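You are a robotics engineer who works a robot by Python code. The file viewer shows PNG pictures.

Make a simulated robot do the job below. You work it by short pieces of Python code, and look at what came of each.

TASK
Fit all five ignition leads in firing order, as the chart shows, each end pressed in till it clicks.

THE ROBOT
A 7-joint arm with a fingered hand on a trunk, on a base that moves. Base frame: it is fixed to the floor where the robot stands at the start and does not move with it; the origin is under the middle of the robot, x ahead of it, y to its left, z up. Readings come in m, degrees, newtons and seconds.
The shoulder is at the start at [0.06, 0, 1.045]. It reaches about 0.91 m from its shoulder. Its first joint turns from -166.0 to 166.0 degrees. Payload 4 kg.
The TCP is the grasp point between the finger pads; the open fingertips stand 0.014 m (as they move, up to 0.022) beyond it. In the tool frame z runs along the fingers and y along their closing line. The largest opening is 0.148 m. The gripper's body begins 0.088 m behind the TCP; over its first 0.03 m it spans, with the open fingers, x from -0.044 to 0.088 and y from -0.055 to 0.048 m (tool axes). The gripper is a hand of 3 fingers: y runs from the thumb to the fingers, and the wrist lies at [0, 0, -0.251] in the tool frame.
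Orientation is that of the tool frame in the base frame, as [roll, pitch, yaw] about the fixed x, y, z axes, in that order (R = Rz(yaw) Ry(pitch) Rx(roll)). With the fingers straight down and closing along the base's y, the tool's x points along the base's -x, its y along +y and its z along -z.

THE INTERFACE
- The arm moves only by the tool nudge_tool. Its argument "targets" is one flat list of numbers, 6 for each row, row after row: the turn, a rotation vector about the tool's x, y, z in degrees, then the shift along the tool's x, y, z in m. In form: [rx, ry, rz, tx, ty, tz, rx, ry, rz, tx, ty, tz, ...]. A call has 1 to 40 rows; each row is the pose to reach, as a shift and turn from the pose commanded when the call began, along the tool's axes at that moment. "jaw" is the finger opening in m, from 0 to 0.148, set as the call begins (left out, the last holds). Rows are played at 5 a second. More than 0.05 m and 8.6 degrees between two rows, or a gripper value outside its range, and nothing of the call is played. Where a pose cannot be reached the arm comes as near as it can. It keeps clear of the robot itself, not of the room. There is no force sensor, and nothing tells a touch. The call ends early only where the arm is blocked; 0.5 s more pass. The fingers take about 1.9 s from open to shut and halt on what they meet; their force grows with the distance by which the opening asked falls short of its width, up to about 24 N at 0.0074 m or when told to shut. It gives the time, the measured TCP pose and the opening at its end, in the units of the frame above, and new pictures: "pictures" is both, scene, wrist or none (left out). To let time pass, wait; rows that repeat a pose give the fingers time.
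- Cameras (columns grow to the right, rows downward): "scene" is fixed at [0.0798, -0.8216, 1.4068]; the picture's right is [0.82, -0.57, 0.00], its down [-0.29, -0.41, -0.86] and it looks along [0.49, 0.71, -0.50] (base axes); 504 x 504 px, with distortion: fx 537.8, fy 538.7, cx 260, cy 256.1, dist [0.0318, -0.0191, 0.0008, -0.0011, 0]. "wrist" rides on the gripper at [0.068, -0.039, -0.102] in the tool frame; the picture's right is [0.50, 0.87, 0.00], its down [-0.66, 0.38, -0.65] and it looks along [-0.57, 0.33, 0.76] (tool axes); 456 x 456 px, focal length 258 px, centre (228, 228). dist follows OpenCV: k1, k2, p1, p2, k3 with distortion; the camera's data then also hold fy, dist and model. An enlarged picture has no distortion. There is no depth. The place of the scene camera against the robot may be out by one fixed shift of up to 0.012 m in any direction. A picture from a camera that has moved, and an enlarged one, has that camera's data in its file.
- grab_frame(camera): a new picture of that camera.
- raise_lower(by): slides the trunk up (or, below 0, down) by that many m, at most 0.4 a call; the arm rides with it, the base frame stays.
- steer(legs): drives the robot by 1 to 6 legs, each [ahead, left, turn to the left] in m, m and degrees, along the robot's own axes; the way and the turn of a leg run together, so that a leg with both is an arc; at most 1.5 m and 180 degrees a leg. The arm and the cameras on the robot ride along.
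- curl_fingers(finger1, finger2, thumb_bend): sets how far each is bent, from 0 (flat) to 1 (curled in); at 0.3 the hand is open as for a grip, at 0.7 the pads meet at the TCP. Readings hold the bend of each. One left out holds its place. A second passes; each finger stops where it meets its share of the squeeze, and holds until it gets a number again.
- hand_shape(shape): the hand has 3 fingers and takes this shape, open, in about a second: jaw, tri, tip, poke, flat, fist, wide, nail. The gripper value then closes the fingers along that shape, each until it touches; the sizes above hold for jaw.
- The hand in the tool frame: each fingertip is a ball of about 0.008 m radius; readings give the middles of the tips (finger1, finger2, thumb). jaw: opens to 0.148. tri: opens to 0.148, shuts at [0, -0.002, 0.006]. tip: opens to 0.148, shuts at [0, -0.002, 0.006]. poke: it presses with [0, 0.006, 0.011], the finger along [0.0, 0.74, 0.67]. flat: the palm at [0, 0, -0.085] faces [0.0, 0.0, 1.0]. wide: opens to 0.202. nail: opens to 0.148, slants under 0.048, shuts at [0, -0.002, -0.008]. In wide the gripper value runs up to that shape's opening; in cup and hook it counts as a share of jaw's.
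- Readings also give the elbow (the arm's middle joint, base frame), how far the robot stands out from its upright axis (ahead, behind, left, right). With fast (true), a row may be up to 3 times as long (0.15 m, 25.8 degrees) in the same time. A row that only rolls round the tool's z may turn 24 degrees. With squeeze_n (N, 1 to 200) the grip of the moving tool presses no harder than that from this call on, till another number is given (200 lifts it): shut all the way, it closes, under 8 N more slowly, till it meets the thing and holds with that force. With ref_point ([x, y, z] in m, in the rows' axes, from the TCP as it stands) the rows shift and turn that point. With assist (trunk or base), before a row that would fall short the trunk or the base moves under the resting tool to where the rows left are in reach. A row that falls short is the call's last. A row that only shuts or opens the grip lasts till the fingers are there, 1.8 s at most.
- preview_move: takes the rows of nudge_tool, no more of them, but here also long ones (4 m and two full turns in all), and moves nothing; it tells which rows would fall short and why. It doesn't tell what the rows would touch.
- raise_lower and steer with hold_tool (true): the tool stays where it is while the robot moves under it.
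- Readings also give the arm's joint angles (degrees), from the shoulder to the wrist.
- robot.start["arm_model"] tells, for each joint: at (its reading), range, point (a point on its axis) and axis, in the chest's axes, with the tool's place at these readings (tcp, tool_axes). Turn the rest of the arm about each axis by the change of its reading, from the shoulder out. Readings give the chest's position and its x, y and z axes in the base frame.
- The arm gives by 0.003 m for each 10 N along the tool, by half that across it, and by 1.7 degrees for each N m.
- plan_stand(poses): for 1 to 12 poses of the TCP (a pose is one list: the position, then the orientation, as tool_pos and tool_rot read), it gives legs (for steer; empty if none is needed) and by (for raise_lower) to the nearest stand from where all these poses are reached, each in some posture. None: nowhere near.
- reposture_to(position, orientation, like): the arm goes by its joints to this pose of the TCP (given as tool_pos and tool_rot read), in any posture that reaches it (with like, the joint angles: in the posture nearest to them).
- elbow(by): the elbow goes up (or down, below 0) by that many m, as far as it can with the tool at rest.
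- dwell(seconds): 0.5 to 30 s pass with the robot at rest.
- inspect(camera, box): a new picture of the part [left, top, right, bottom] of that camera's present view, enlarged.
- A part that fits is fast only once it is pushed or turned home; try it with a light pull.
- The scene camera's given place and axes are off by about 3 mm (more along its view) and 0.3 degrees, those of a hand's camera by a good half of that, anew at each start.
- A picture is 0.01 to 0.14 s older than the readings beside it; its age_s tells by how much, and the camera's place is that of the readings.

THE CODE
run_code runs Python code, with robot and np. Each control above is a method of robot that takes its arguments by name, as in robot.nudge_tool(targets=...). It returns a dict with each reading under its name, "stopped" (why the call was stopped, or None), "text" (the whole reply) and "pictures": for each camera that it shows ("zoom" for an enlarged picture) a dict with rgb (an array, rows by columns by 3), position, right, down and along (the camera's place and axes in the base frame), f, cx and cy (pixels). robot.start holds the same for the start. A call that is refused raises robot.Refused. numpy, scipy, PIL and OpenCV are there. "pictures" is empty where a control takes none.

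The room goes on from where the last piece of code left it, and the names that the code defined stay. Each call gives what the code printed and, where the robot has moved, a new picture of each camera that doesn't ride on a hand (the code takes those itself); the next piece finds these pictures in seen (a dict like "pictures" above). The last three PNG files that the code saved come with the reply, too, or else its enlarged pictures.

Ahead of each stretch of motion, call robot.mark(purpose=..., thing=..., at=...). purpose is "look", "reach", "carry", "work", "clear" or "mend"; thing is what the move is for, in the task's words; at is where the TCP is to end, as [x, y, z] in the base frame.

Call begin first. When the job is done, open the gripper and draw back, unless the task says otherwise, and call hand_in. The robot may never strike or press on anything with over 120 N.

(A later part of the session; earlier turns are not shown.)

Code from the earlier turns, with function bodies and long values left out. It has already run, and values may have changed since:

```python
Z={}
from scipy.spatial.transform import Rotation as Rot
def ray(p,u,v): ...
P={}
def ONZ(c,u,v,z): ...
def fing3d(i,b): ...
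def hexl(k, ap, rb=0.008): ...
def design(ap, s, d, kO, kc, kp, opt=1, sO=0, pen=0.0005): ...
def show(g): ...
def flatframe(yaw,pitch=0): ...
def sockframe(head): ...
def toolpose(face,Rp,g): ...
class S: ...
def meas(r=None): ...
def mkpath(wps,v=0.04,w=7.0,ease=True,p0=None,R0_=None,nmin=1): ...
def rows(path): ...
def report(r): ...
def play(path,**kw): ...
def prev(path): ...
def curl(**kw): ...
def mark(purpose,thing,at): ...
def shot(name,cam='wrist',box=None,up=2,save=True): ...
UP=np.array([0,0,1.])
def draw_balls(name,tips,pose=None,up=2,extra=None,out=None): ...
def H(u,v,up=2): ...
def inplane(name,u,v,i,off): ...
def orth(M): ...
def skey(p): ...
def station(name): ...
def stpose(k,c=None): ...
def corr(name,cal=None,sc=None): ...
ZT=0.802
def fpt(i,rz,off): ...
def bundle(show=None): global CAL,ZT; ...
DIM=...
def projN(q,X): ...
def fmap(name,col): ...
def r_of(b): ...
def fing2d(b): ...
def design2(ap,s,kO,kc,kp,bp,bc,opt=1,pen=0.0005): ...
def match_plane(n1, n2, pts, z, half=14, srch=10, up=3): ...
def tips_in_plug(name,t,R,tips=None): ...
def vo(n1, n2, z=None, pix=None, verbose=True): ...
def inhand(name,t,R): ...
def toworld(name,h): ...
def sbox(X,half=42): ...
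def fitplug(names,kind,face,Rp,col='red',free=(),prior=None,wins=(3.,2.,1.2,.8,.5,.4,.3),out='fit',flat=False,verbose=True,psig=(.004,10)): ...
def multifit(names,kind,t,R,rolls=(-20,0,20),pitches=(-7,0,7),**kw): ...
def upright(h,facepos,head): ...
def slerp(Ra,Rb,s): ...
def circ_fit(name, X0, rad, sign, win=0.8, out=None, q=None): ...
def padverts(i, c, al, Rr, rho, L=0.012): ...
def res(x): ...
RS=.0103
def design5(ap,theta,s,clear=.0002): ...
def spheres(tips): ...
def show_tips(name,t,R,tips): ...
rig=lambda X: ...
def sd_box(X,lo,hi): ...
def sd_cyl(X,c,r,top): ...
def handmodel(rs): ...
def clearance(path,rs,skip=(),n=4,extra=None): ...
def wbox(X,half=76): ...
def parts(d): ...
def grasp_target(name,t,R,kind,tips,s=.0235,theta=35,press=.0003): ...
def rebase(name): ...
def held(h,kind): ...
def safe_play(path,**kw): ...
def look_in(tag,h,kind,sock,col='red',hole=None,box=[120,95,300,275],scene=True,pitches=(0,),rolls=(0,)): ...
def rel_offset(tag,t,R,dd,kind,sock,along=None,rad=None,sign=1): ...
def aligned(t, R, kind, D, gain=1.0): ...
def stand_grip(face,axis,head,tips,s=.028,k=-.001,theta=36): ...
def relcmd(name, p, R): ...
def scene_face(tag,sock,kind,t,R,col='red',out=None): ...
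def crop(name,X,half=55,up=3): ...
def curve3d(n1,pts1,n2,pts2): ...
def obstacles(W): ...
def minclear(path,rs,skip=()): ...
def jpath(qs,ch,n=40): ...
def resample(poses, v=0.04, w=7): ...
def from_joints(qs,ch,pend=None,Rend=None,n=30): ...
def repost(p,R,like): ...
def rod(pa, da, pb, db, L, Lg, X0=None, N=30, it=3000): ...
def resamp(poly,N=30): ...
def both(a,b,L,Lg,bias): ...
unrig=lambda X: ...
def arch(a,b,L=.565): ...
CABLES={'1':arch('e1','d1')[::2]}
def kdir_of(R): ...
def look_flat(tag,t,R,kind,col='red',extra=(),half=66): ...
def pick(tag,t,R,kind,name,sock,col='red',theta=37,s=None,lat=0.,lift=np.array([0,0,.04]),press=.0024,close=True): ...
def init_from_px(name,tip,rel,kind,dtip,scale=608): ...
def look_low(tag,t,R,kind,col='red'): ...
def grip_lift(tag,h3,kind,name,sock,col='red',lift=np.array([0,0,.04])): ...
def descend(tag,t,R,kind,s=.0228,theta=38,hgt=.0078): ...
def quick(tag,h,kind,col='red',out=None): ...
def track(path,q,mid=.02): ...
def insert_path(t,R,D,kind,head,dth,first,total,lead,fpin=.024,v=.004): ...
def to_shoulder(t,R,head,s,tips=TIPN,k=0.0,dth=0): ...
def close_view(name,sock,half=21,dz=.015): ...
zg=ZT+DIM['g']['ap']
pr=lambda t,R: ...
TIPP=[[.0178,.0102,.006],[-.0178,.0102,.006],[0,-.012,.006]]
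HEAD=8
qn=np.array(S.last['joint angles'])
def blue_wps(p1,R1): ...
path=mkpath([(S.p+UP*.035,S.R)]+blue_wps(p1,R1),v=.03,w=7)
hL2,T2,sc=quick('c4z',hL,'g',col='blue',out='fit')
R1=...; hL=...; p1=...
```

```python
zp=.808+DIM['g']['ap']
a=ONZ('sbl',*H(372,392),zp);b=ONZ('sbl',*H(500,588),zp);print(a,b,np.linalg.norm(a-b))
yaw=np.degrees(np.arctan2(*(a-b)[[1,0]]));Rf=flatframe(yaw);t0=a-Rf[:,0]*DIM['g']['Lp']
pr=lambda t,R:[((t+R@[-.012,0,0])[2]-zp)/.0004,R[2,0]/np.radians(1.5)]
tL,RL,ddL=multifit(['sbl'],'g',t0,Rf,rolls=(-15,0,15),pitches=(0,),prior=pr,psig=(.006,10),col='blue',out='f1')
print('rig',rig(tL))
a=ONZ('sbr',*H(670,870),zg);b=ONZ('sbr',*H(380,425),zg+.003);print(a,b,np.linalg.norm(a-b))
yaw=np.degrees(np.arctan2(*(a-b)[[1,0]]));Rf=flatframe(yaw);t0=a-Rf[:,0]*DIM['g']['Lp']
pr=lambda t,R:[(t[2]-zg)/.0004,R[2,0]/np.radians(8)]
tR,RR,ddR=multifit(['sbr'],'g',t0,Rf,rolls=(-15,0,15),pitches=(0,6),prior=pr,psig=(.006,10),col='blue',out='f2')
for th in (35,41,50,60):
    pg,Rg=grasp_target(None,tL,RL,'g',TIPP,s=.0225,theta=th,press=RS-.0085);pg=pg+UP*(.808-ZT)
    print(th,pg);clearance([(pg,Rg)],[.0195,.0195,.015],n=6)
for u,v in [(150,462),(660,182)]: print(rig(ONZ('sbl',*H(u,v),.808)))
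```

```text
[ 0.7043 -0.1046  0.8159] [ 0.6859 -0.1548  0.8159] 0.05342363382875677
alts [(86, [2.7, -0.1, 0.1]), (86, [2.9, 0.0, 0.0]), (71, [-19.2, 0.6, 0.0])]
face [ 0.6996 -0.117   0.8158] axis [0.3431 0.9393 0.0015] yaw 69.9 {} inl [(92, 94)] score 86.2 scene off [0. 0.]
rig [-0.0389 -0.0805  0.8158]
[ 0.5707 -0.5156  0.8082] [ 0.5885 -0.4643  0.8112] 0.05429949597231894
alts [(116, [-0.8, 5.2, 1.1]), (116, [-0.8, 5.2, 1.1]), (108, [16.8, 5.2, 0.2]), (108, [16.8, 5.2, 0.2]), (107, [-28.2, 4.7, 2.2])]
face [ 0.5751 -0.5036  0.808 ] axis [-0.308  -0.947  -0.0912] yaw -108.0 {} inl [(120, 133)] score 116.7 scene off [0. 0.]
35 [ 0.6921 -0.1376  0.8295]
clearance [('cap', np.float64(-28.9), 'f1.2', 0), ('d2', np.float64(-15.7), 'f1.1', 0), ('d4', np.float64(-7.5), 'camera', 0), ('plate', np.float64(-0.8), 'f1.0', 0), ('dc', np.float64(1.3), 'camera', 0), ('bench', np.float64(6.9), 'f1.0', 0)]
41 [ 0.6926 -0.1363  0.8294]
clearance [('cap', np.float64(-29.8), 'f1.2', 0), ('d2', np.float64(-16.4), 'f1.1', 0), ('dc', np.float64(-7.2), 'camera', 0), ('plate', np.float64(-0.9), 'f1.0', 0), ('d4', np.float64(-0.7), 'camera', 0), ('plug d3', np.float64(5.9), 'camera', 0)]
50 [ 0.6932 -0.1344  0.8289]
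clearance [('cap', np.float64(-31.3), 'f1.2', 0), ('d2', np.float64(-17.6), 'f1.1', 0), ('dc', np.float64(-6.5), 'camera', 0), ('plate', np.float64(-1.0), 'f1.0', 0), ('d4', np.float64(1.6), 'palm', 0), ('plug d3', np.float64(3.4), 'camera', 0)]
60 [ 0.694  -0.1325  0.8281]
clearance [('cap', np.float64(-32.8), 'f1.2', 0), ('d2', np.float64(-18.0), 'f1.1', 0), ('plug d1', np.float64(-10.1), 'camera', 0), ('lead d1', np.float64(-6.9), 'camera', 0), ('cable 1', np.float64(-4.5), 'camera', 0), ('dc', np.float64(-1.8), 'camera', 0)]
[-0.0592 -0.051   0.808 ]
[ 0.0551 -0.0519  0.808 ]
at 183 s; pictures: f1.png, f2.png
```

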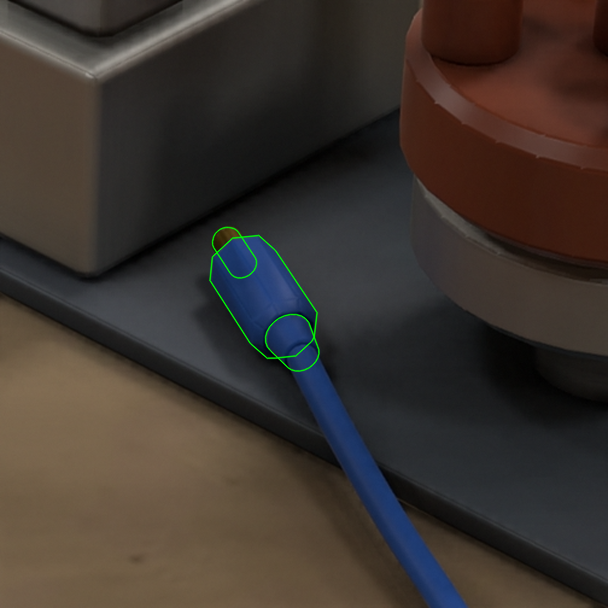

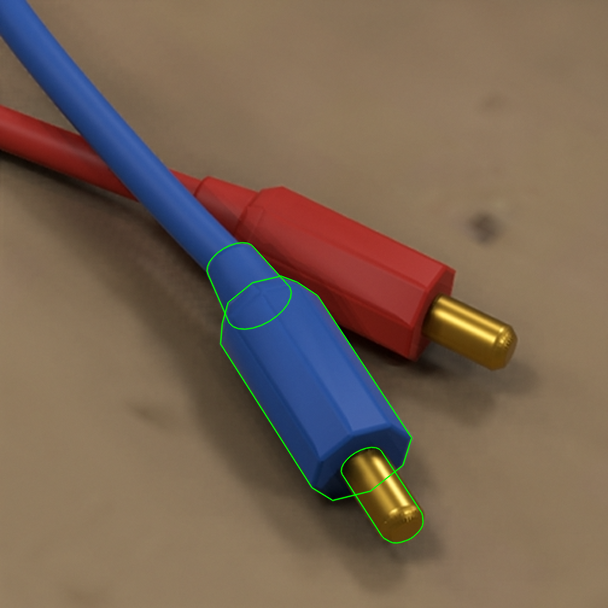

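```python
shot('sm',cam='scene',box=[240,255,420,435])
im=Z['sm']['rgb'].astype(float);print(im.shape)
def trace(name,col,step=12):
    im=Z[name]['rgb'].astype(float);r,g,b=im[...,0],im[...,1],im[...,2]
    m=(b>r*1.5)&(b>g*1.25)&(b>45) if col=='blue' else (r>g*2.3)&(r>b*2.3)&(r>70)
    return m
m=trace('sm','blue');pts=[]
for v in range(90,380,20):
    u=np.where(m[v])[0]
    if len(u): pts.append((u.mean(),v))
BL=np.array([ONZ('sm',u,v,ZT+.009) for u,v in pts]);print(np.round(np.c_[BL[:,:2],rig(BL)[:,:2],np.linalg.norm(BL-tL,axis=1)],3))
m=trace('sm','red');pts=[]
for u in range(5,420,25):
    v=np.where(m[60:,u])[0]+60;v=v[(v>u*.7+60)&(v<u*.7+220)]
    if len(v): pts.append((u,np.median(v)))
CC=np.array([ONZ('sm',u,v,ZT+.0035) for u,v in pts]);print(np.round(np.c_[CC[:,:2],rig(CC)[:,:2]],3))
```

```text
(504, 504, 3)
[[ 0.684 -0.167 -0.063 -0.127  0.053]
 [ 0.673 -0.19  -0.077 -0.148  0.078]
 [ 0.664 -0.213 -0.09  -0.169  0.103]
 [ 0.656 -0.236 -0.102 -0.19   0.126]
 [ 0.649 -0.257 -0.113 -0.21   0.149]
 [ 0.642 -0.278 -0.124 -0.229  0.172]
 [ 0.634 -0.298 -0.134 -0.248  0.193]
 [ 0.627 -0.317 -0.145 -0.265  0.213]
 [ 0.622 -0.337 -0.153 -0.283  0.233]
 [ 0.616 -0.355 -0.162 -0.301  0.252]
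 [ 0.611 -0.373 -0.17  -0.318  0.271]
 [ 0.606 -0.391 -0.178 -0.334  0.289]
 [ 0.601 -0.407 -0.186 -0.35   0.307]
 [ 0.597 -0.424 -0.193 -0.365  0.324]
 [ 0.593 -0.44  -0.199 -0.381  0.34 ]]
[[ 0.559 -0.066 -0.169 -0.006]
 [ 0.561 -0.095 -0.171 -0.035]
 [ 0.561 -0.126 -0.177 -0.066]
 [ 0.549 -0.172 -0.196 -0.109]
 [ 0.548 -0.202 -0.203 -0.138]
 [ 0.552 -0.223 -0.203 -0.16 ]
 [ 0.552 -0.248 -0.207 -0.185]
 [ 0.554 -0.271 -0.209 -0.207]
 [ 0.554 -0.295 -0.213 -0.231]
 [ 0.553 -0.319 -0.218 -0.254]
 [ 0.56  -0.333 -0.214 -0.27 ]
 [ 0.568 -0.346 -0.208 -0.284]
 [ 0.572 -0.364 -0.207 -0.301]
 [ 0.574 -0.381 -0.208 -0.319]
 [ 0.579 -0.397 -0.206 -0.336]
 [ 0.584 -0.411 -0.203 -0.35 ]
 [ 0.59  -0.424 -0.2   -0.365]]
at 183 s; pictures: sm.png
```

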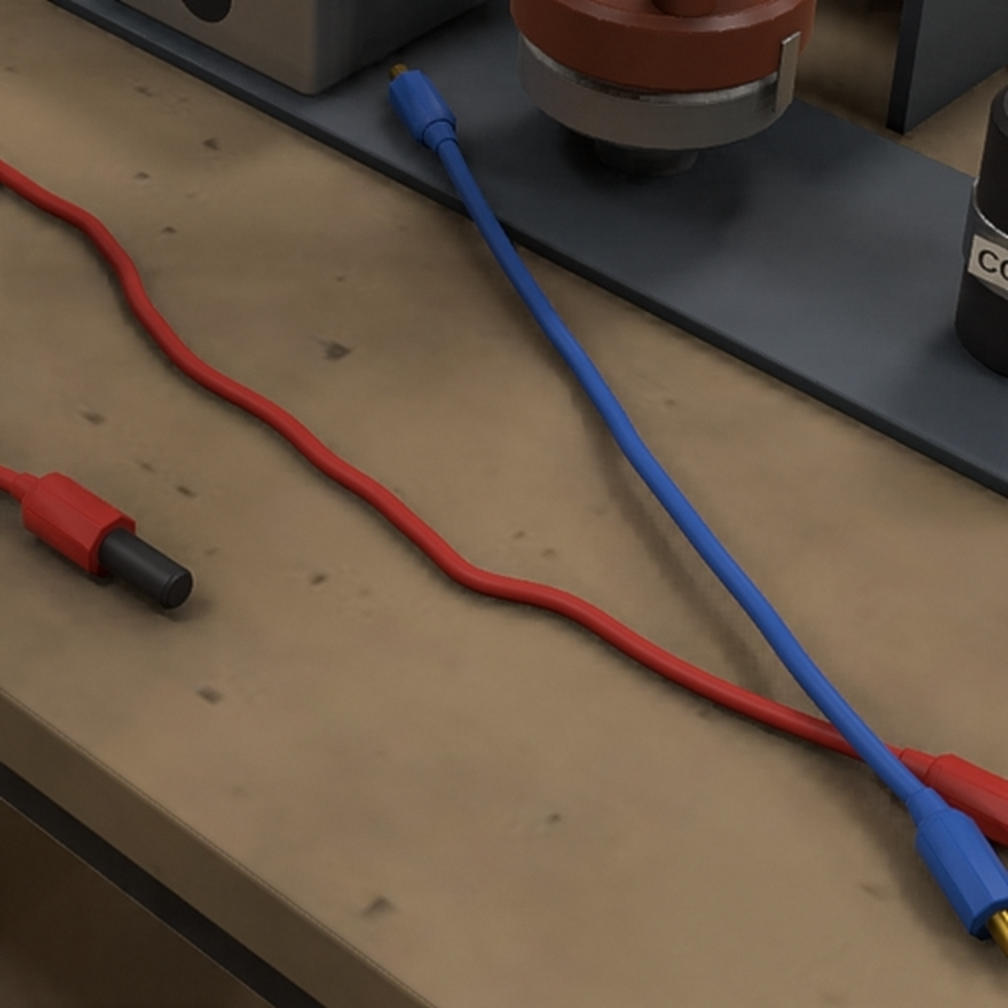

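```python
CABLES['C']=CC;CABLES.pop('A',None)
TIPJ=[[.0225,.013,.006],[-.0225,.013,.006],[0,-.026,.006]]
Rc_=flatframe(71);Rg=Rc_@design5(.009,52,.02)['R'];sp=spheres(TIPJ);mid=(sp[0]+sp[1])/2
cpt=np.array([.649,-.246,ZT+.009]);pg=cpt-Rg@mid
clearance([(pg,Rg)],[.026,.026,.026],n=5)
wps=[(S.p+np.array([-.05,-.008,.02]),S.R),(np.array([.645,-.235,.95]),slerp(S.R,Rg,.55)),(pg+UP*.045,Rg)]
path=mkpath(wps,v=.03,w=8)
print(len(path),robot.preview_move(targets=rows(path))['text'][:200]);print(np.round(track(path,np.array(S.last['joint angles']))[::3]))
clearance(path,[.026,.026,.026],n=5)
```

```text
clearance [('bench', np.float64(-0.8), 'f1.0', 0), ('plate', np.float64(8.1), 'f1.0', 0), ('cap', np.float64(31.0), 'f3.0', 0), ('cable C', np.float64(38.7), 'f2.2', 0), ('coilbody', np.float64(40.5), 'camera', 0)]
21 every row is in reach
fingertips at the last pose, as now bent (base frame): [[0.656, -0.242, 0.869], [0.645, -0.24, 0.865], [0.656, -0.226, 0.871]]
[[ 11.  43. -20.  73.  50.  42. -63.   0.]
 [ 10.  37. -24.  80.  48.  46. -53.   0.]
 [  9.  41. -30.  73.  45.  58. -29.   0.]
 [ 13.  48. -32.  63.  46.  70.  -7.   0.]
 [ 18.  56. -30.  51.  48.  81.  15.   0.]
 [ 24.  65. -26.  38.  51.  89.  38.   0.]
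 [ 31.  76. -21.  23.  53.  95.  62.   0.]]
clearance [('lead d1', np.float64(21.4), 'f1.0', 0), ('lead d3', np.float64(21.7), 'f2.0', 0), ('cable 1', np.float64(22.8), 'f1.0', 0), ('cap', np.float64(31.0), 'f3.0', 20), ('dc', np.float64(31.1), 'f3.0', 0)]
at 183 s; pictures: scene
```

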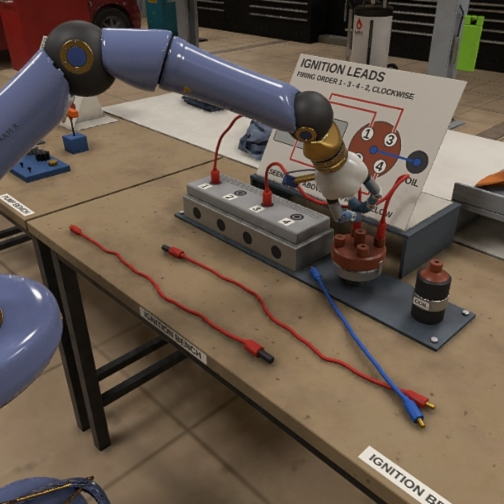

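```python
Rl=flatframe(86);tl=np.array([.600,-.107,zg])
pg2,Rg2=grasp_target(None,tl,Rl,'g',TIPP,s=.0225,theta=41,press=RS-.0085)
clearance([(pg2,Rg2)],[.0195,.0195,.015],n=5)
for yw,th in [(71,52),(76,52),(76,45)]:
    Rg=flatframe(yw)@design5(.009,th,.02)['R'];pg=cpt-Rg@mid
    wps=[(S.p+np.array([-.05,-.008,.02]),S.R),(np.array([.645,-.235,.95]),slerp(S.R,Rg,.55)),(pg+UP*.045,Rg),(pg,Rg),(pg+UP*.03,Rg),(pg+np.array([-.055,0,.02]),Rg),(pg2+UP*.03,Rg2),(pg2,Rg2)]
    path=mkpath(wps,v=.03,w=8)
    print(len(path),robot.preview_move(targets=rows(path))['text'][:200]);print(np.round(track(path,np.array(S.last['joint angles']))[16::2]))
```

```text
clearance [('bench', np.float64(-0.9), 'f1.0', 0), ('cable C', np.float64(2.6), 'f2.0', 0), ('cap', np.float64(18.8), 'camera', 0), ('d2', np.float64(21.3), 'camera', 0), ('plate', np.float64(34.0), 'f1.2', 0)]
30 every row is in reach
fingertips at the last pose, as now bent (base frame): [[0.604, -0.129, 0.822], [0.593, -0.129, 0.818], [0.599, -0.114, 0.827]]
[[ 28.  71. -24.  28.  52.  94.  51.   0.]
 [ 33.  81. -20.  15.  54.  97.  69.   0.]
 [ 34.  86. -18.  13.  54.  94.  70.   1.]
 [ 31.  70. -17.  43.  51.  87.  58.   0.]
 [ 31.  65. -13.  54.  49.  87.  51.   0.]
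 [ 29.  63.  -8.  59.  48.  86.  49.   0.]
 [ 29.  67.  -4.  57.  46.  87.  47.   0.]]
29 would fall short: row 17, 18, 19, 20, 21 (row 17: the arm is stretched; short by 0.014 m and 8.0 degrees; another posture of the arm reaches the last pose; with assist the robot looks for a place from
[[ 30.  75. -22.  22.  52.  98.  55.   7.]
 [ 32.  79. -20.  22.  54.  97.  64.  13.]
 [ 32.  80. -19.  22.  54.  96.  64.  13.]
 [ 31.  68. -18.  47.  50.  89.  52.   0.]
 [ 29.  66. -13.  54.  49.  89.  49.   0.]
 [ 28.  65.  -7.  57.  48.  89.  47.   0.]
 [ 29.  68.  -5.  56.  46.  87.  46.   0.]]
30 would fall short: row 16, 17, 18, 19, 20, 21, 22 (row 16: the arm is stretched; short by 0.01 m and 8.0 degrees; another posture of the arm reaches the last pose; with assist the robot looks for a pla
[[ 34.  81. -19.   8.  54. 104.  55.  16.]
 [ 36.  85. -17.   8.  57. 104.  67.  22.]
 [ 36.  90. -16.   8.  57. 101.  67.  24.]
 [ 37.  85. -15.  14.  55. 102.  65.   0.]
 [ 33.  71. -12.  45.  51.  93.  50.   0.]
 [ 29.  65.  -8.  56.  48.  89.  48.   0.]
 [ 29.  67.  -5.  57.  46.  87.  47.   0.]]
at 183 s; pictures: scene
```

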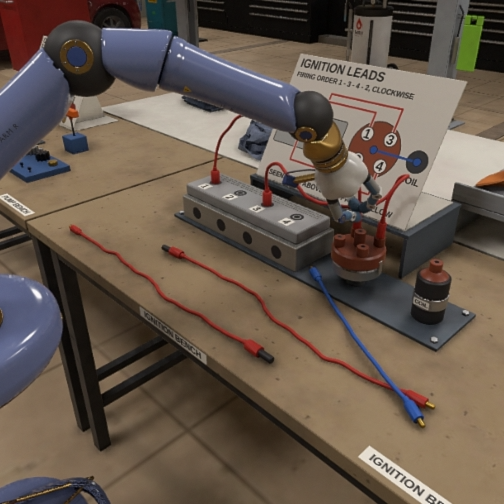

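```python
Rg=flatframe(67)@Rot.from_euler('X',-6,degrees=True).as_matrix()@design5(.009,55,.02)['R'];print(Rg[:,2],Rg[:,0])
pg=cpt-Rg@mid
wps=[(S.p+np.array([-.05,-.008,.02]),S.R),(np.array([.645,-.235,.95]),slerp(S.R,Rg,.55)),(pg+UP*.045,Rg)]
path=mkpath(wps,v=.03,w=8)
print(np.round(track(path+[(pg,Rg)],np.array(S.last['joint angles']))[-2:]))
assert Rg[0,0]>0 and Rg[2,0]>0
mark('mend','blue coil lead: lift it by its cable out from under the distributor',pg)
safe_play(path[:2]);safe_play(path[2:],jaw=.036) if False else None
```

```text
[ 0.3029  0.4945 -0.8147] [ 0.9155 -0.3886  0.1045]
[[ 26.  65. -23.  49.  57.  80.  57.   0.]
 [ 26.  69. -22.  49.  58.  77.  55.   0.]]
t 184.1 stopped None tcp [ 0.7024 -0.1932  0.986 ] err mm [2.  3.2 1.3] rot err [ 0.23 -0.11  0.25] q [10.2, 38.2, -21.2, 79.5, 51.7, 41.7, -67.2] bend [0.73, 0.72, 0.68] chest z 1.0456
at 184 s; pictures: scene
```

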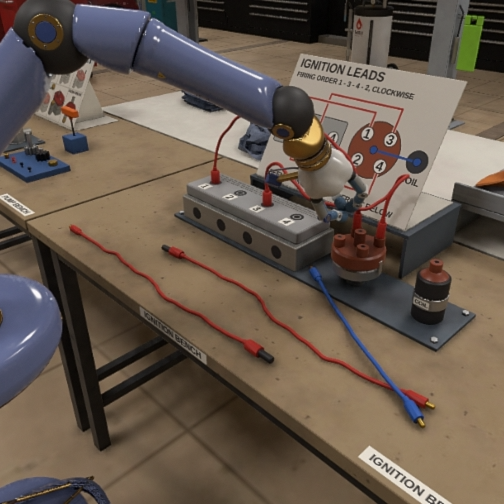

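```python
safe_play(path[2:],jaw=.036)
print(S.last['fingertips'])
shot('c6z',box=[110,100,330,320])
shot('sm',cam='scene',box=[270,220,390,340])
```

```text
t 188.3 stopped None tcp [ 0.6515 -0.2387  0.8671] err mm [ 1.   0.1 -0.8] rot err [0.22 0.01 0.32] q [23.2, 66.8, -30.8, 48.7, 64.2, 83.2, 55.6] bend [0.6, 0.6, 0.6] chest z 1.045
[[0.0222, 0.013, 0.006], [-0.0212, 0.0129, 0.0062], [0.0002, -0.0256, 0.0069]]
at 188 s; pictures: scene, c6z.png, sm.png
```

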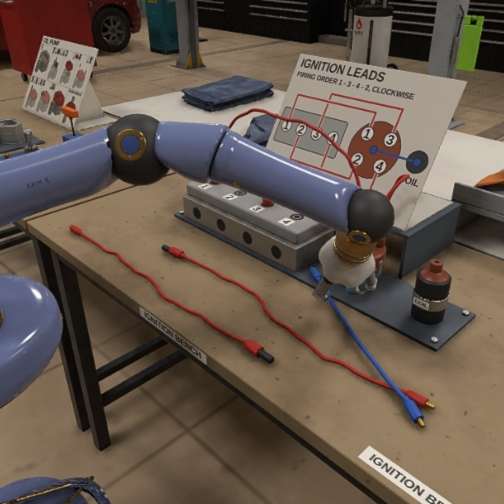

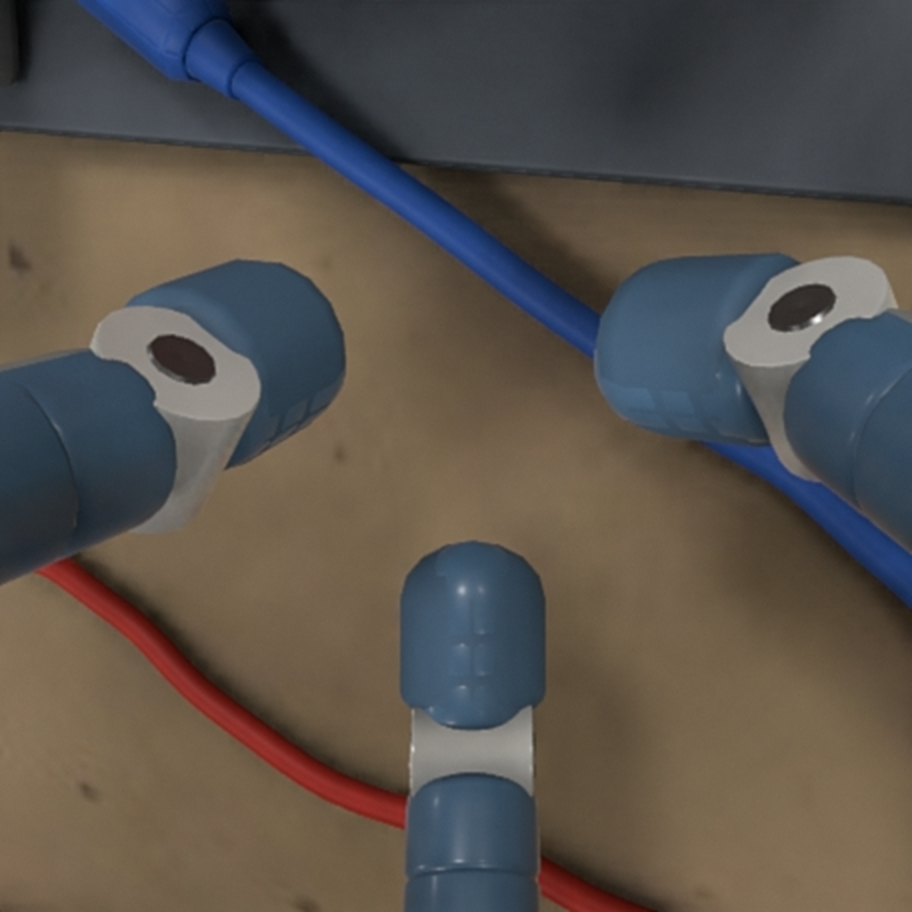

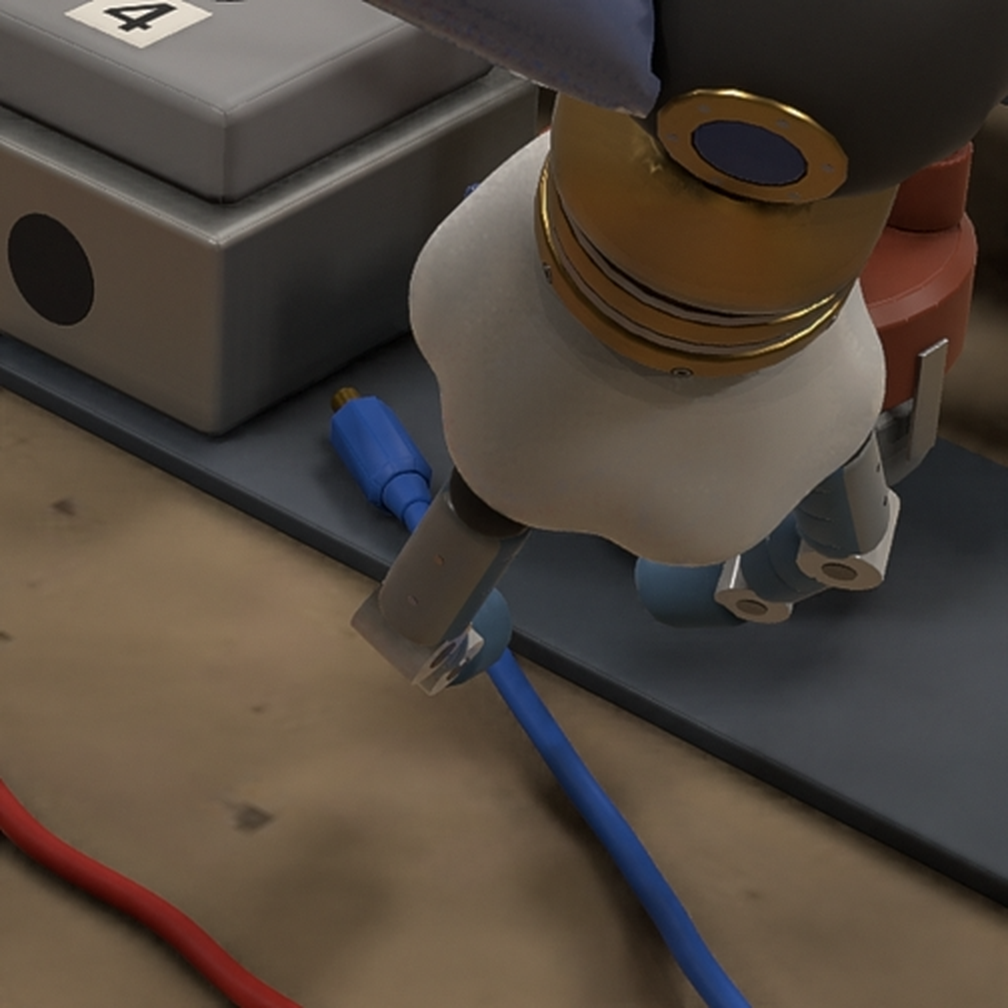

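```python
def tri_curve(wname,wpx,sname,spx):
    qw,qs=corr(wname),corr(sname);spx=np.array(spx,float);out=[]
    dense=np.concatenate([np.linspace(a,b,60) for a,b in zip(spx[:-1],spx[1:])])
    for u,v in wpx:
        c,d=ray(qw,u,v);L=np.linspace(.05,.4,1400);X=c+L[:,None]*d;uv=projN(qs,X)
        dist=np.linalg.norm(uv[:,None]-dense[None],axis=2).min(1);j=dist.argmin();out.append(np.r_[X[j],dist[j]])
    return np.array(out)
wpx=[H(*p) for p in [(300,125),(400,192),(500,270),(575,325),(760,462),(830,512),(900,570)]]
spx=[H(*p) for p in [(408,508),(505,675),(560,762),(610,830),(665,915),(725,1000)]]
X=tri_curve('c6z',wpx,'sm',spx);print(np.round(np.c_[X,(X[:,2]-ZT)*1000,np.linalg.norm(X[:,:3]-tL,axis=1)],4))
```

```text
[[ 0.6805 -0.1672  0.813   0.2932 12.6309  0.0538]
 [ 0.6741 -0.1876  0.8094  0.7116  9.0624  0.0753]
 [ 0.6664 -0.209   0.8079  0.1229  7.6076  0.0982]
 [ 0.6612 -0.2244  0.8067  0.2243  6.3887  0.1144]
 [ 0.6495 -0.2613  0.8057  0.1742  5.4128  0.1531]
 [ 0.6453 -0.2743  0.8047  0.3172  4.3773  0.1668]
 [ 0.6405 -0.2875  0.805   0.3131  4.6512  0.1808]]
at 188 s; pictures: none, as the robot has not moved
```

```python
print(DIM['g'])
Xn=tL-RL[:,0]*.040
print(Xn,(projN(corr('c6z'),Xn[None])+.5)*2-.5,(projN(corr('sm'),Xn[None])+.5)*2-.5)
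shot('c7z',box=[100,70,200,170],save=False);shot('sbl',cam='scene',box=[295,250,335,290],save=False)
t_,R_,dd=fitplug(['c7z','sbl'],'g',tL,RL,col='blue',wins=(4,3,2,1.2,.8,.5,.3))
```

```text
{'ap': 0.00785, 'Lb': 0.0312, 'ch': 0.003, 'rp': 0.00345, 'Lp': 0.0133, 'cp': 0.0016, 'r1': 0.0055, 'r2': 0.0042, 'Lr': 0.009, 'cr': 0.77}
[ 0.6859 -0.1546  0.8157] [[237.9282  74.8439]] [[417.3042 511.5909]]
face [ 0.6992 -0.1181  0.8154] axis [0.3392 0.9407 0.0064] yaw 70.2 {} inl [(80, 85), (91, 98)] score 160.6 scene off [-0.4 -0.9]
at 188 s; pictures: fit.png
```

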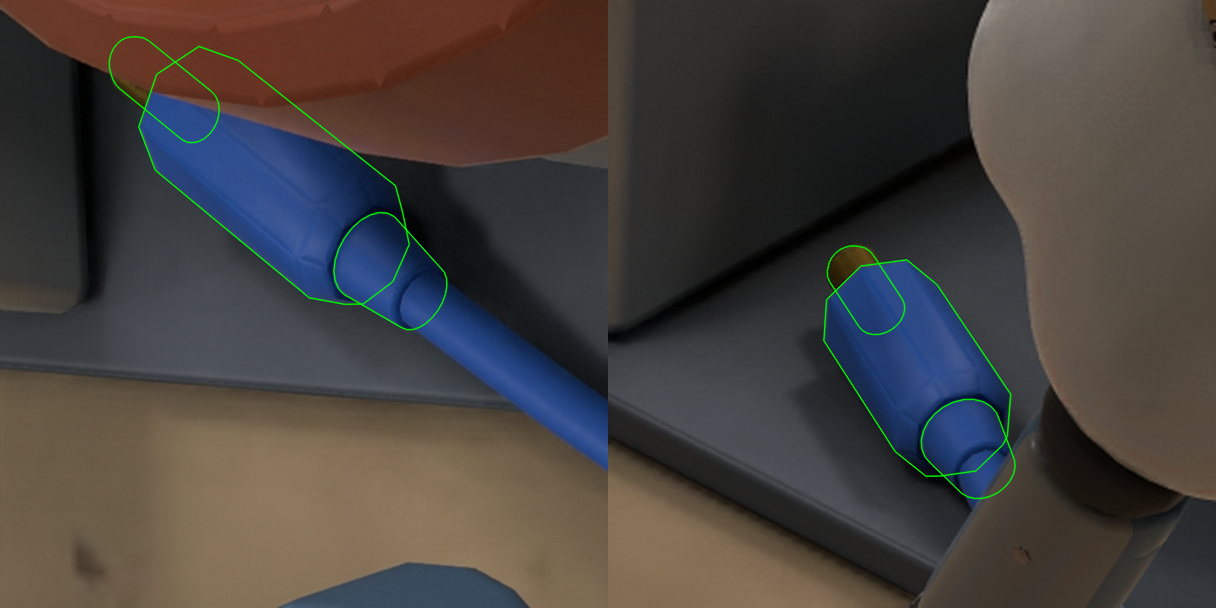

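```python
def bluemask(name):
    im=Z[name]['rgb'].astype(float);r,g,b=im[...,0],im[...,1],im[...,2];return (b>r*2.0)&(b>g*1.55)&(b>35)
mw=bluemask('c6z');ms=bluemask('sm')
wpx=[]
for u in list(range(130,295,15))+list(range(395,440,12)):
    v=np.where(mw[:,u])[0];v=v[abs(v-(41+(u-121)*.72))<25]
    if len(v)>6: wpx.append((u,(v.min()+v.max())/2))
spx=[tuple(projN(corr('sm'),Xn[None])[0])]
for v in range(345,500,10):
    u=np.where(ms[v])[0]
    if len(u)>6: spx.append(((u.min()+u.max())/2,v))
X=tri_curve('c6z',wpx,'sm',spx);print(np.round(np.c_[X,(X[:,2]-ZT)*1000,np.linalg.norm(X[:,:3]-tL,axis=1)],4))
```

```text
[[ 0.6845 -0.159   0.8147  0.7386 14.3623  0.0447]
 [ 0.6823 -0.1654  0.8138  0.672  13.4852  0.0514]
 [ 0.6802 -0.1715  0.8127  0.5296 12.3734  0.0579]
 [ 0.6779 -0.178   0.8122  0.4563 11.8341  0.0649]
 [ 0.676  -0.184   0.811   0.1596 10.6511  0.0712]
 [ 0.6737 -0.1903  0.8102  0.1383  9.8498  0.078 ]
 [ 0.6715 -0.1965  0.8094  0.335   9.0279  0.0846]
 [ 0.6692 -0.2028  0.8087  0.5236  8.4082  0.0913]
 [ 0.6669 -0.2092  0.8083  0.6717  8.0072  0.0981]
 [ 0.6647 -0.2152  0.8075  0.15    7.1324  0.1046]
 [ 0.6625 -0.2214  0.807   0.1715  6.7063  0.1112]
 [ 0.6476 -0.2672  0.8063  0.134   5.9297  0.1592]
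 [ 0.6464 -0.2715  0.8059  0.1716  5.5825  0.1637]
 [ 0.6449 -0.276   0.8055  0.16    5.1809  0.1685]
 [ 0.6432 -0.2805  0.8055  0.1826  5.2151  0.1733]]
at 188 s; pictures: none, as the robot has not moved
```

```python
curl(finger1=.662,finger2=.662)
sp=spheres(S.last['fingertips']);mid=(sp[0]+sp[1])/2
cpt=np.array([.6593,-.2312,ZT+.0082])
Rg=flatframe(68)@Rot.from_euler('X',-1,degrees=True).as_matrix()@design5(.009,60,.02)['R'];pg=cpt-Rg@mid
clearance([(pg,Rg)],[.0155,.0155,.026],n=4)
pc,Rc=relcmd('c6z',pg,Rg)
path=mkpath([(pc+UP*.014,Rc),(pc,Rc)],v=.012,w=5)
print(np.round(track(path,np.array(S.last['joint angles']))[-1]))
safe_play(path)
pm,Rm=meas();print((pm+spheres(S.last['fingertips'])@Rm.T-np.r_[cpt[:2],ZT])*1000,S.last['fingertips'])
shot('c8z',box=[140,130,292,282])
```

```text
t 189.2 stopped None tcp [ 0.6519 -0.2382  0.8665] err mm [ 1.4  0.6 -1.4] rot err [ 0.05 -0.13  0.21] q [23.1, 66.8, -30.8, 48.8, 64.2, 83.1, 55.5] bend [0.66, 0.66, 0.6] chest z 1.045
tips [[0.0152, 0.0076, 0.0059], [-0.0139, 0.0077, 0.0056], [0.0002, -0.0256, 0.0069]] opening 0.0214
clearance [('bench', np.float64(-2.0), 'f2.0', 0), ('plate', np.float64(3.9), 'f1.0', 0), ('cap', np.float64(16.9), 'f3.0', 0), ('d4', np.float64(22.4), 'camera', 0)]
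[ 24.  73. -26.  39.  55.  82.  64.   0.]
t 190.9 stopped None tcp [ 0.6594 -0.2265  0.8184] err mm [-0.1  0.8 -1.1] rot err [ 0.22 -0.29  0.32] q [21.7, 74.0, -31.8, 39.9, 60.9, 83.1, 62.7] bend [0.66, 0.66, 0.6] chest z 1.045
[[ 13.467   -5.552    7.8365]
 [-14.7145   6.2771   7.9902]
 [ 10.4926  30.9938  25.3263]] [[0.0152, 0.0076, 0.0059], [-0.0141, 0.0062, 0.0054], [0.0002, -0.0256, 0.0069]]
at 191 s; pictures: scene, c8z.png
```

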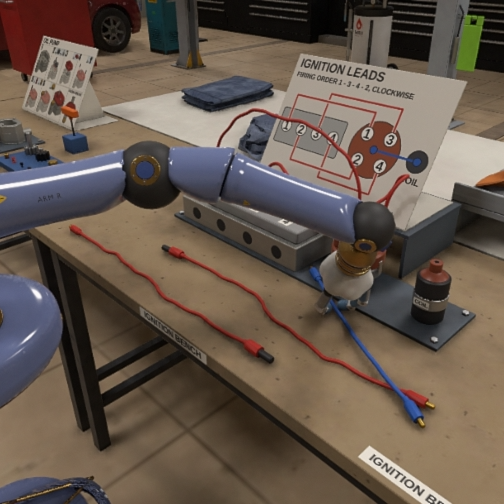

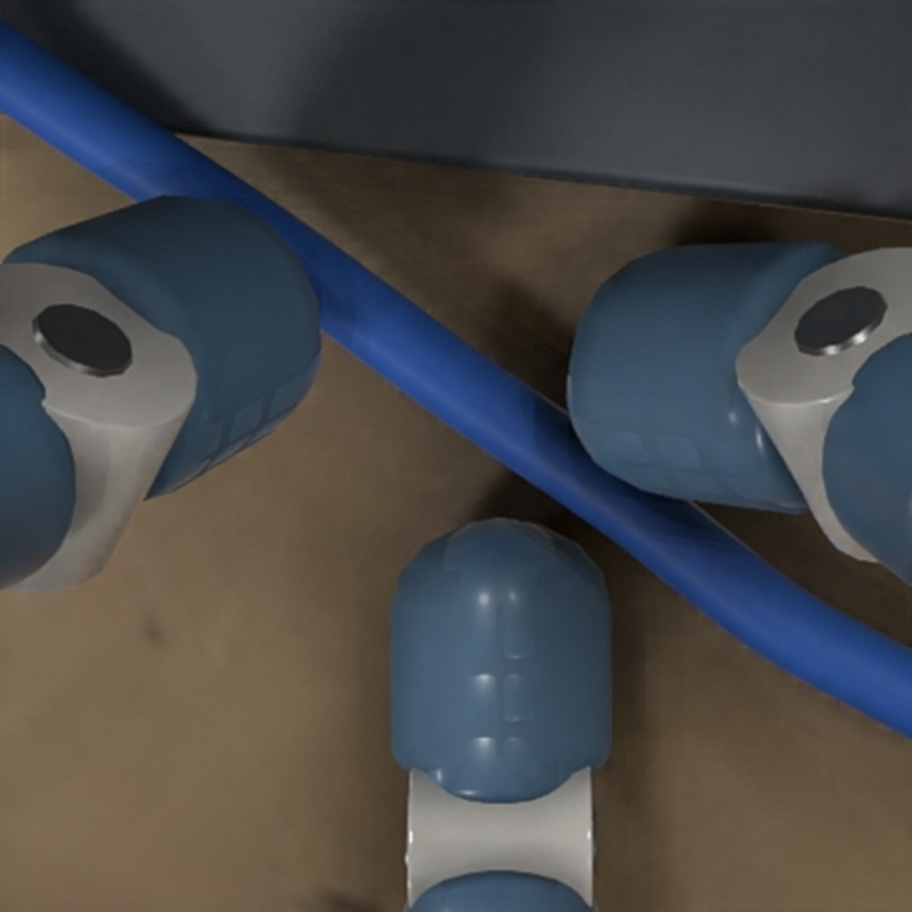

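```python
curl(finger1=.705,finger2=.705)
shot('c9z',box=[140,130,292,282])
tp=np.array(S.last['fingertips']);print('gap',tp[0,0]-tp[1,0])
safe_play(mkpath([(S.p+np.array([-.006,.001,.028]),S.R)],v=.012,nmin=2))
print(S.last['fingertips'])
shot('c10z',box=[90,80,330,320])
```

```text
t 191.8 stopped None tcp [ 0.6593 -0.2266  0.8182] err mm [-0.2  0.7 -1.3] rot err [ 0.22 -0.29  0.22] q [21.7, 74.0, -31.8, 39.9, 60.9, 83.0, 62.7] bend [0.68, 0.68, 0.6] chest z 1.0449
tips [[0.0098, 0.0055, 0.0071], [-0.0102, 0.0047, 0.0073], [0.0002, -0.0256, 0.0069]] opening 0.017
gap 0.02
t 193.2 stopped None tcp [ 0.6517 -0.2247  0.8459] err mm [-1.8  1.6 -1.6] rot err [ 0.22 -0.29  0.22] q [20.8, 69.6, -32.1, 44.6, 59.9, 83.7, 61.8] bend [0.68, 0.68, 0.6] chest z 1.0449
[[0.0098, 0.0055, 0.0071], [-0.0102, 0.0047, 0.0073], [0.0002, -0.0256, 0.0069]]
at 193 s; pictures: scene, c9z.png, c10z.png
```

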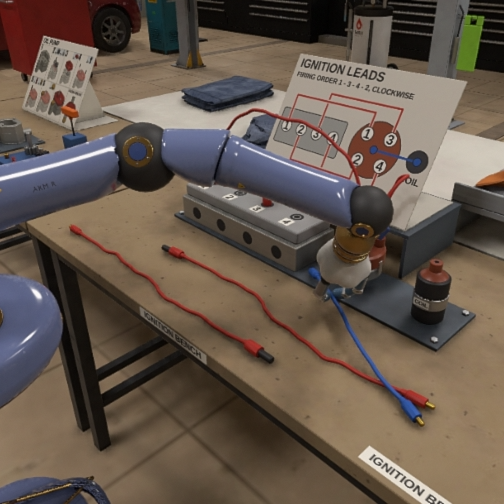

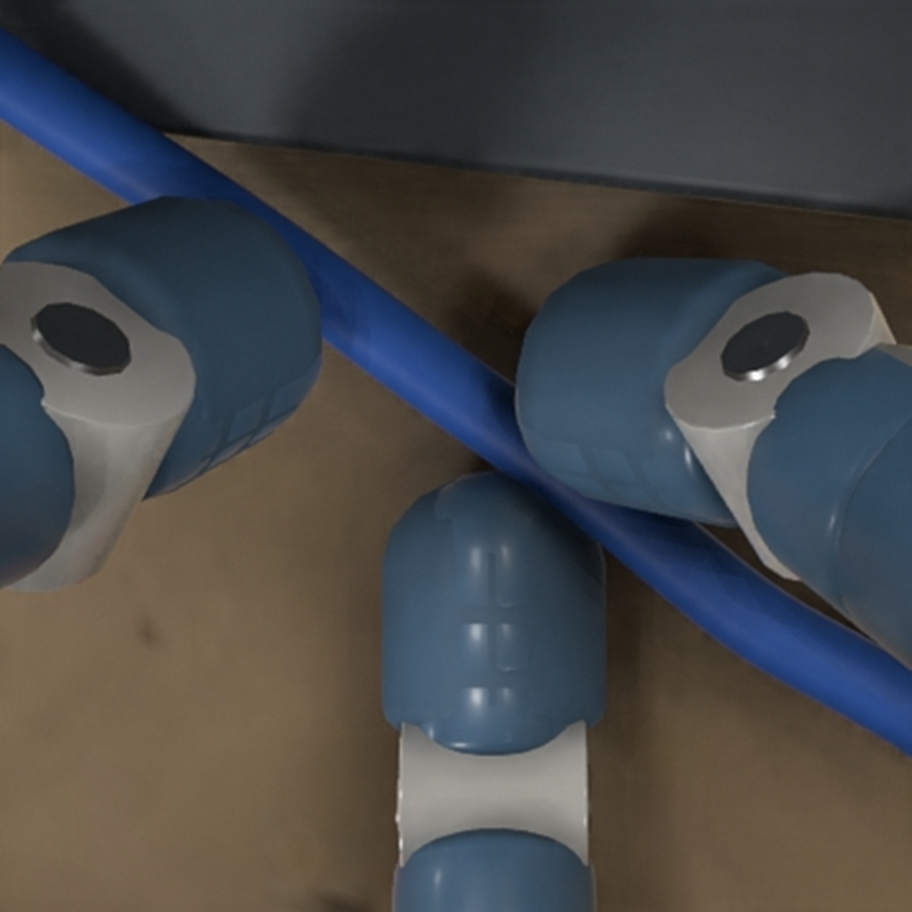

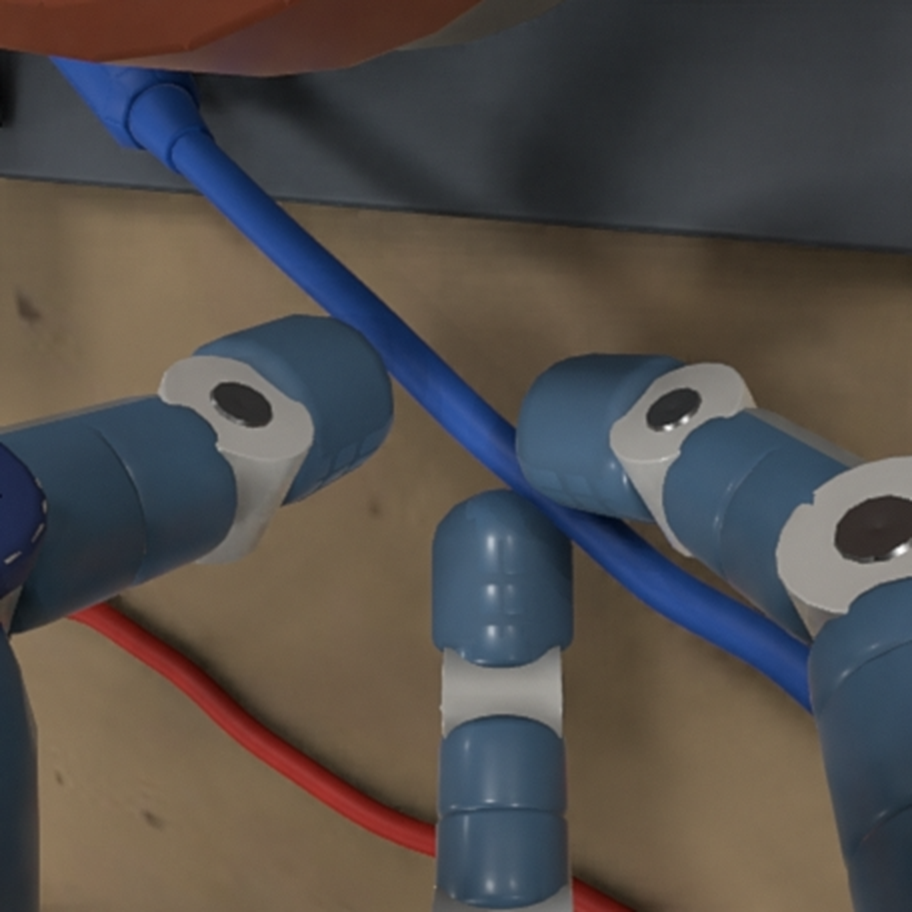

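```python
Rg=flatframe(84)@design5(.009,52,.02)['R'];sp=spheres(S.last['fingertips']);mid=(sp[0]+sp[1])/2
at=lambda x,y,z,R:(np.array([x,y,ZT+z])-R@mid,R)
wps=[at(.640,-.232,.066,slerp(S.R,Rg,.25)),at(.605,-.232,.062,slerp(S.R,Rg,.9)),at(.597,-.232,.012,Rg)]
path=mkpath(wps,v=.016,w=5)
clearance(path,[.0115,.0115,.026],n=4)
safe_play(path)
print(S.last['fingertips'])
shot('c11z',box=[70,50,330,310]);shot('sm',cam='scene',box=[230,230,440,440])
```

```text
clearance [('bench', np.float64(3.0), 'f1.0', 9), ('cable C', np.float64(13.2), 'f2.0', 9), ('cap', np.float64(25.2), 'f3.0', 0), ('plate', np.float64(34.9), 'f1.0', 0)]
t 195.9 stopped None tcp [ 0.5996 -0.2294  0.8224] err mm [ 2.6  2.6 -0.3] rot err [-0.01 -0.1  -0.1 ] q [27.3, 76.0, -29.6, 37.6, 58.9, 96.7, 47.0] bend [0.68, 0.68, 0.6] chest z 1.0448
[[0.0098, 0.0055, 0.0071], [-0.0102, 0.0047, 0.0073], [0.0002, -0.0256, 0.0069]]
at 196 s; pictures: scene, c11z.png, sm.png
```

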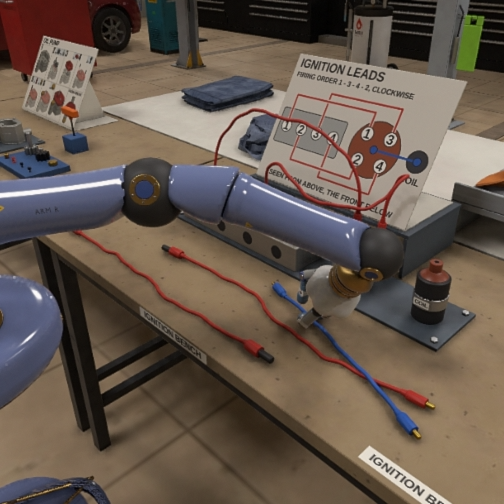

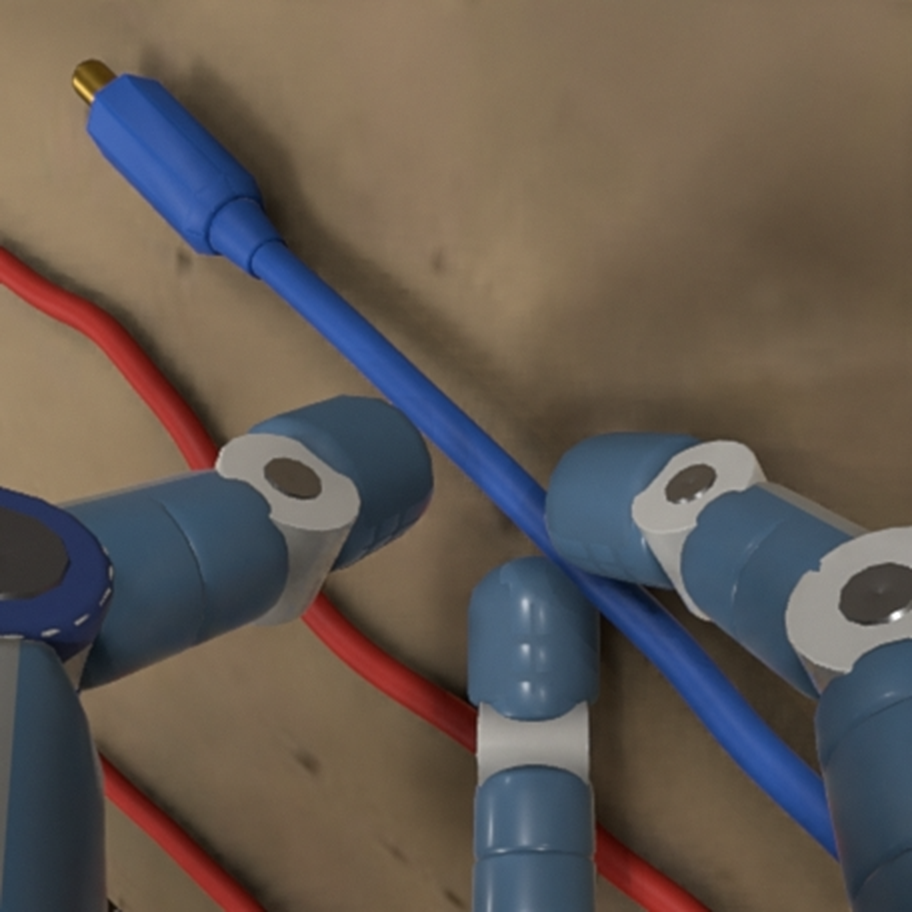

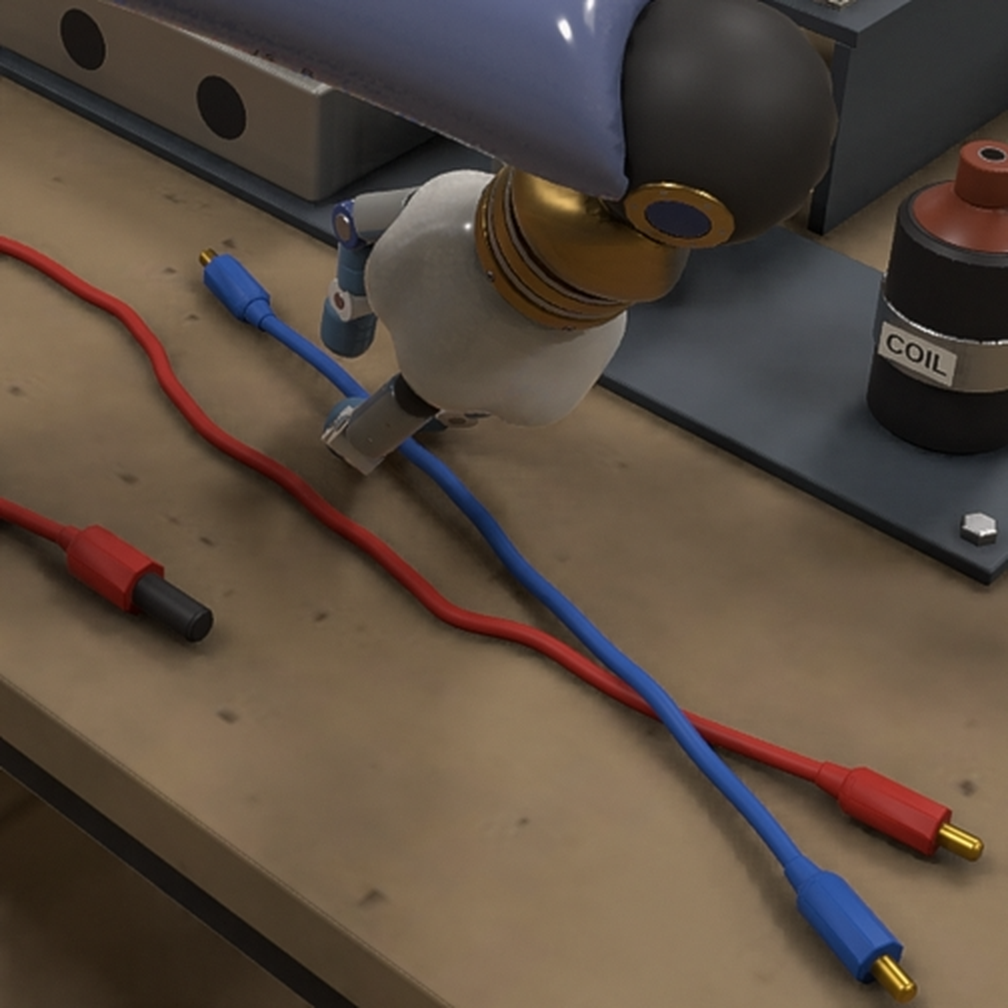

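```python
a=ONZ('c11z',*H(88,72),zg);b=ONZ('c11z',*H(268,260),zg);print(a,b,np.linalg.norm(a-b))
yaw=np.degrees(np.arctan2(*(a-b)[[1,0]]));Rf=flatframe(yaw);t0=a-Rf[:,0]*DIM['g']['Lp']
shot('c12z',box=wbox(t0-.012*Rf[:,0],50),save=False);shot('sbl',cam='scene',box=sbox(t0),save=False)
pr=lambda t,R:[(t[2]-zg)/.0006,R[2,0]/np.radians(4)]
tL,RL,ddL=multifit(['c12z','sbl'],'g',t0,Rf,rolls=(-15,0,15),pitches=(0,),prior=pr,psig=(.006,10),col='blue')
print('roll %.1f'%np.degrees(np.arcsin(RL[2,1])))
pg2,Rg2=grasp_target(None,tL,RL,'g',TIPP,s=.0225,theta=41,press=RS-.0085)
clearance([(pg2,Rg2)],[.0185,.0185,.015],n=5)
```

```text
[ 0.6124 -0.0967  0.8082] [ 0.6051 -0.151   0.8082] 0.05483940058230015
alts [(195, [0.2, -1.6, -0.2]), (194, [0.2, -1.6, -0.2]), (163, [17.5, -1.1, -0.1])]
face [ 0.6103 -0.1103  0.8084] axis [0.1364 0.9902 0.0285] yaw 82.2 {} inl [(118, 127), (82, 88)] score 193.0 scene off [0.2 0. ]
roll 0.2
clearance [('bench', np.float64(-0.5), 'f1.0', 0), ('cable C', np.float64(9.6), 'f2.0', 0), ('cap', np.float64(15.9), 'camera', 0), ('d2', np.float64(20.6), 'camera', 0), ('d4', np.float64(27.3), 'camera', 0)]
at 196 s; pictures: fit.png
```

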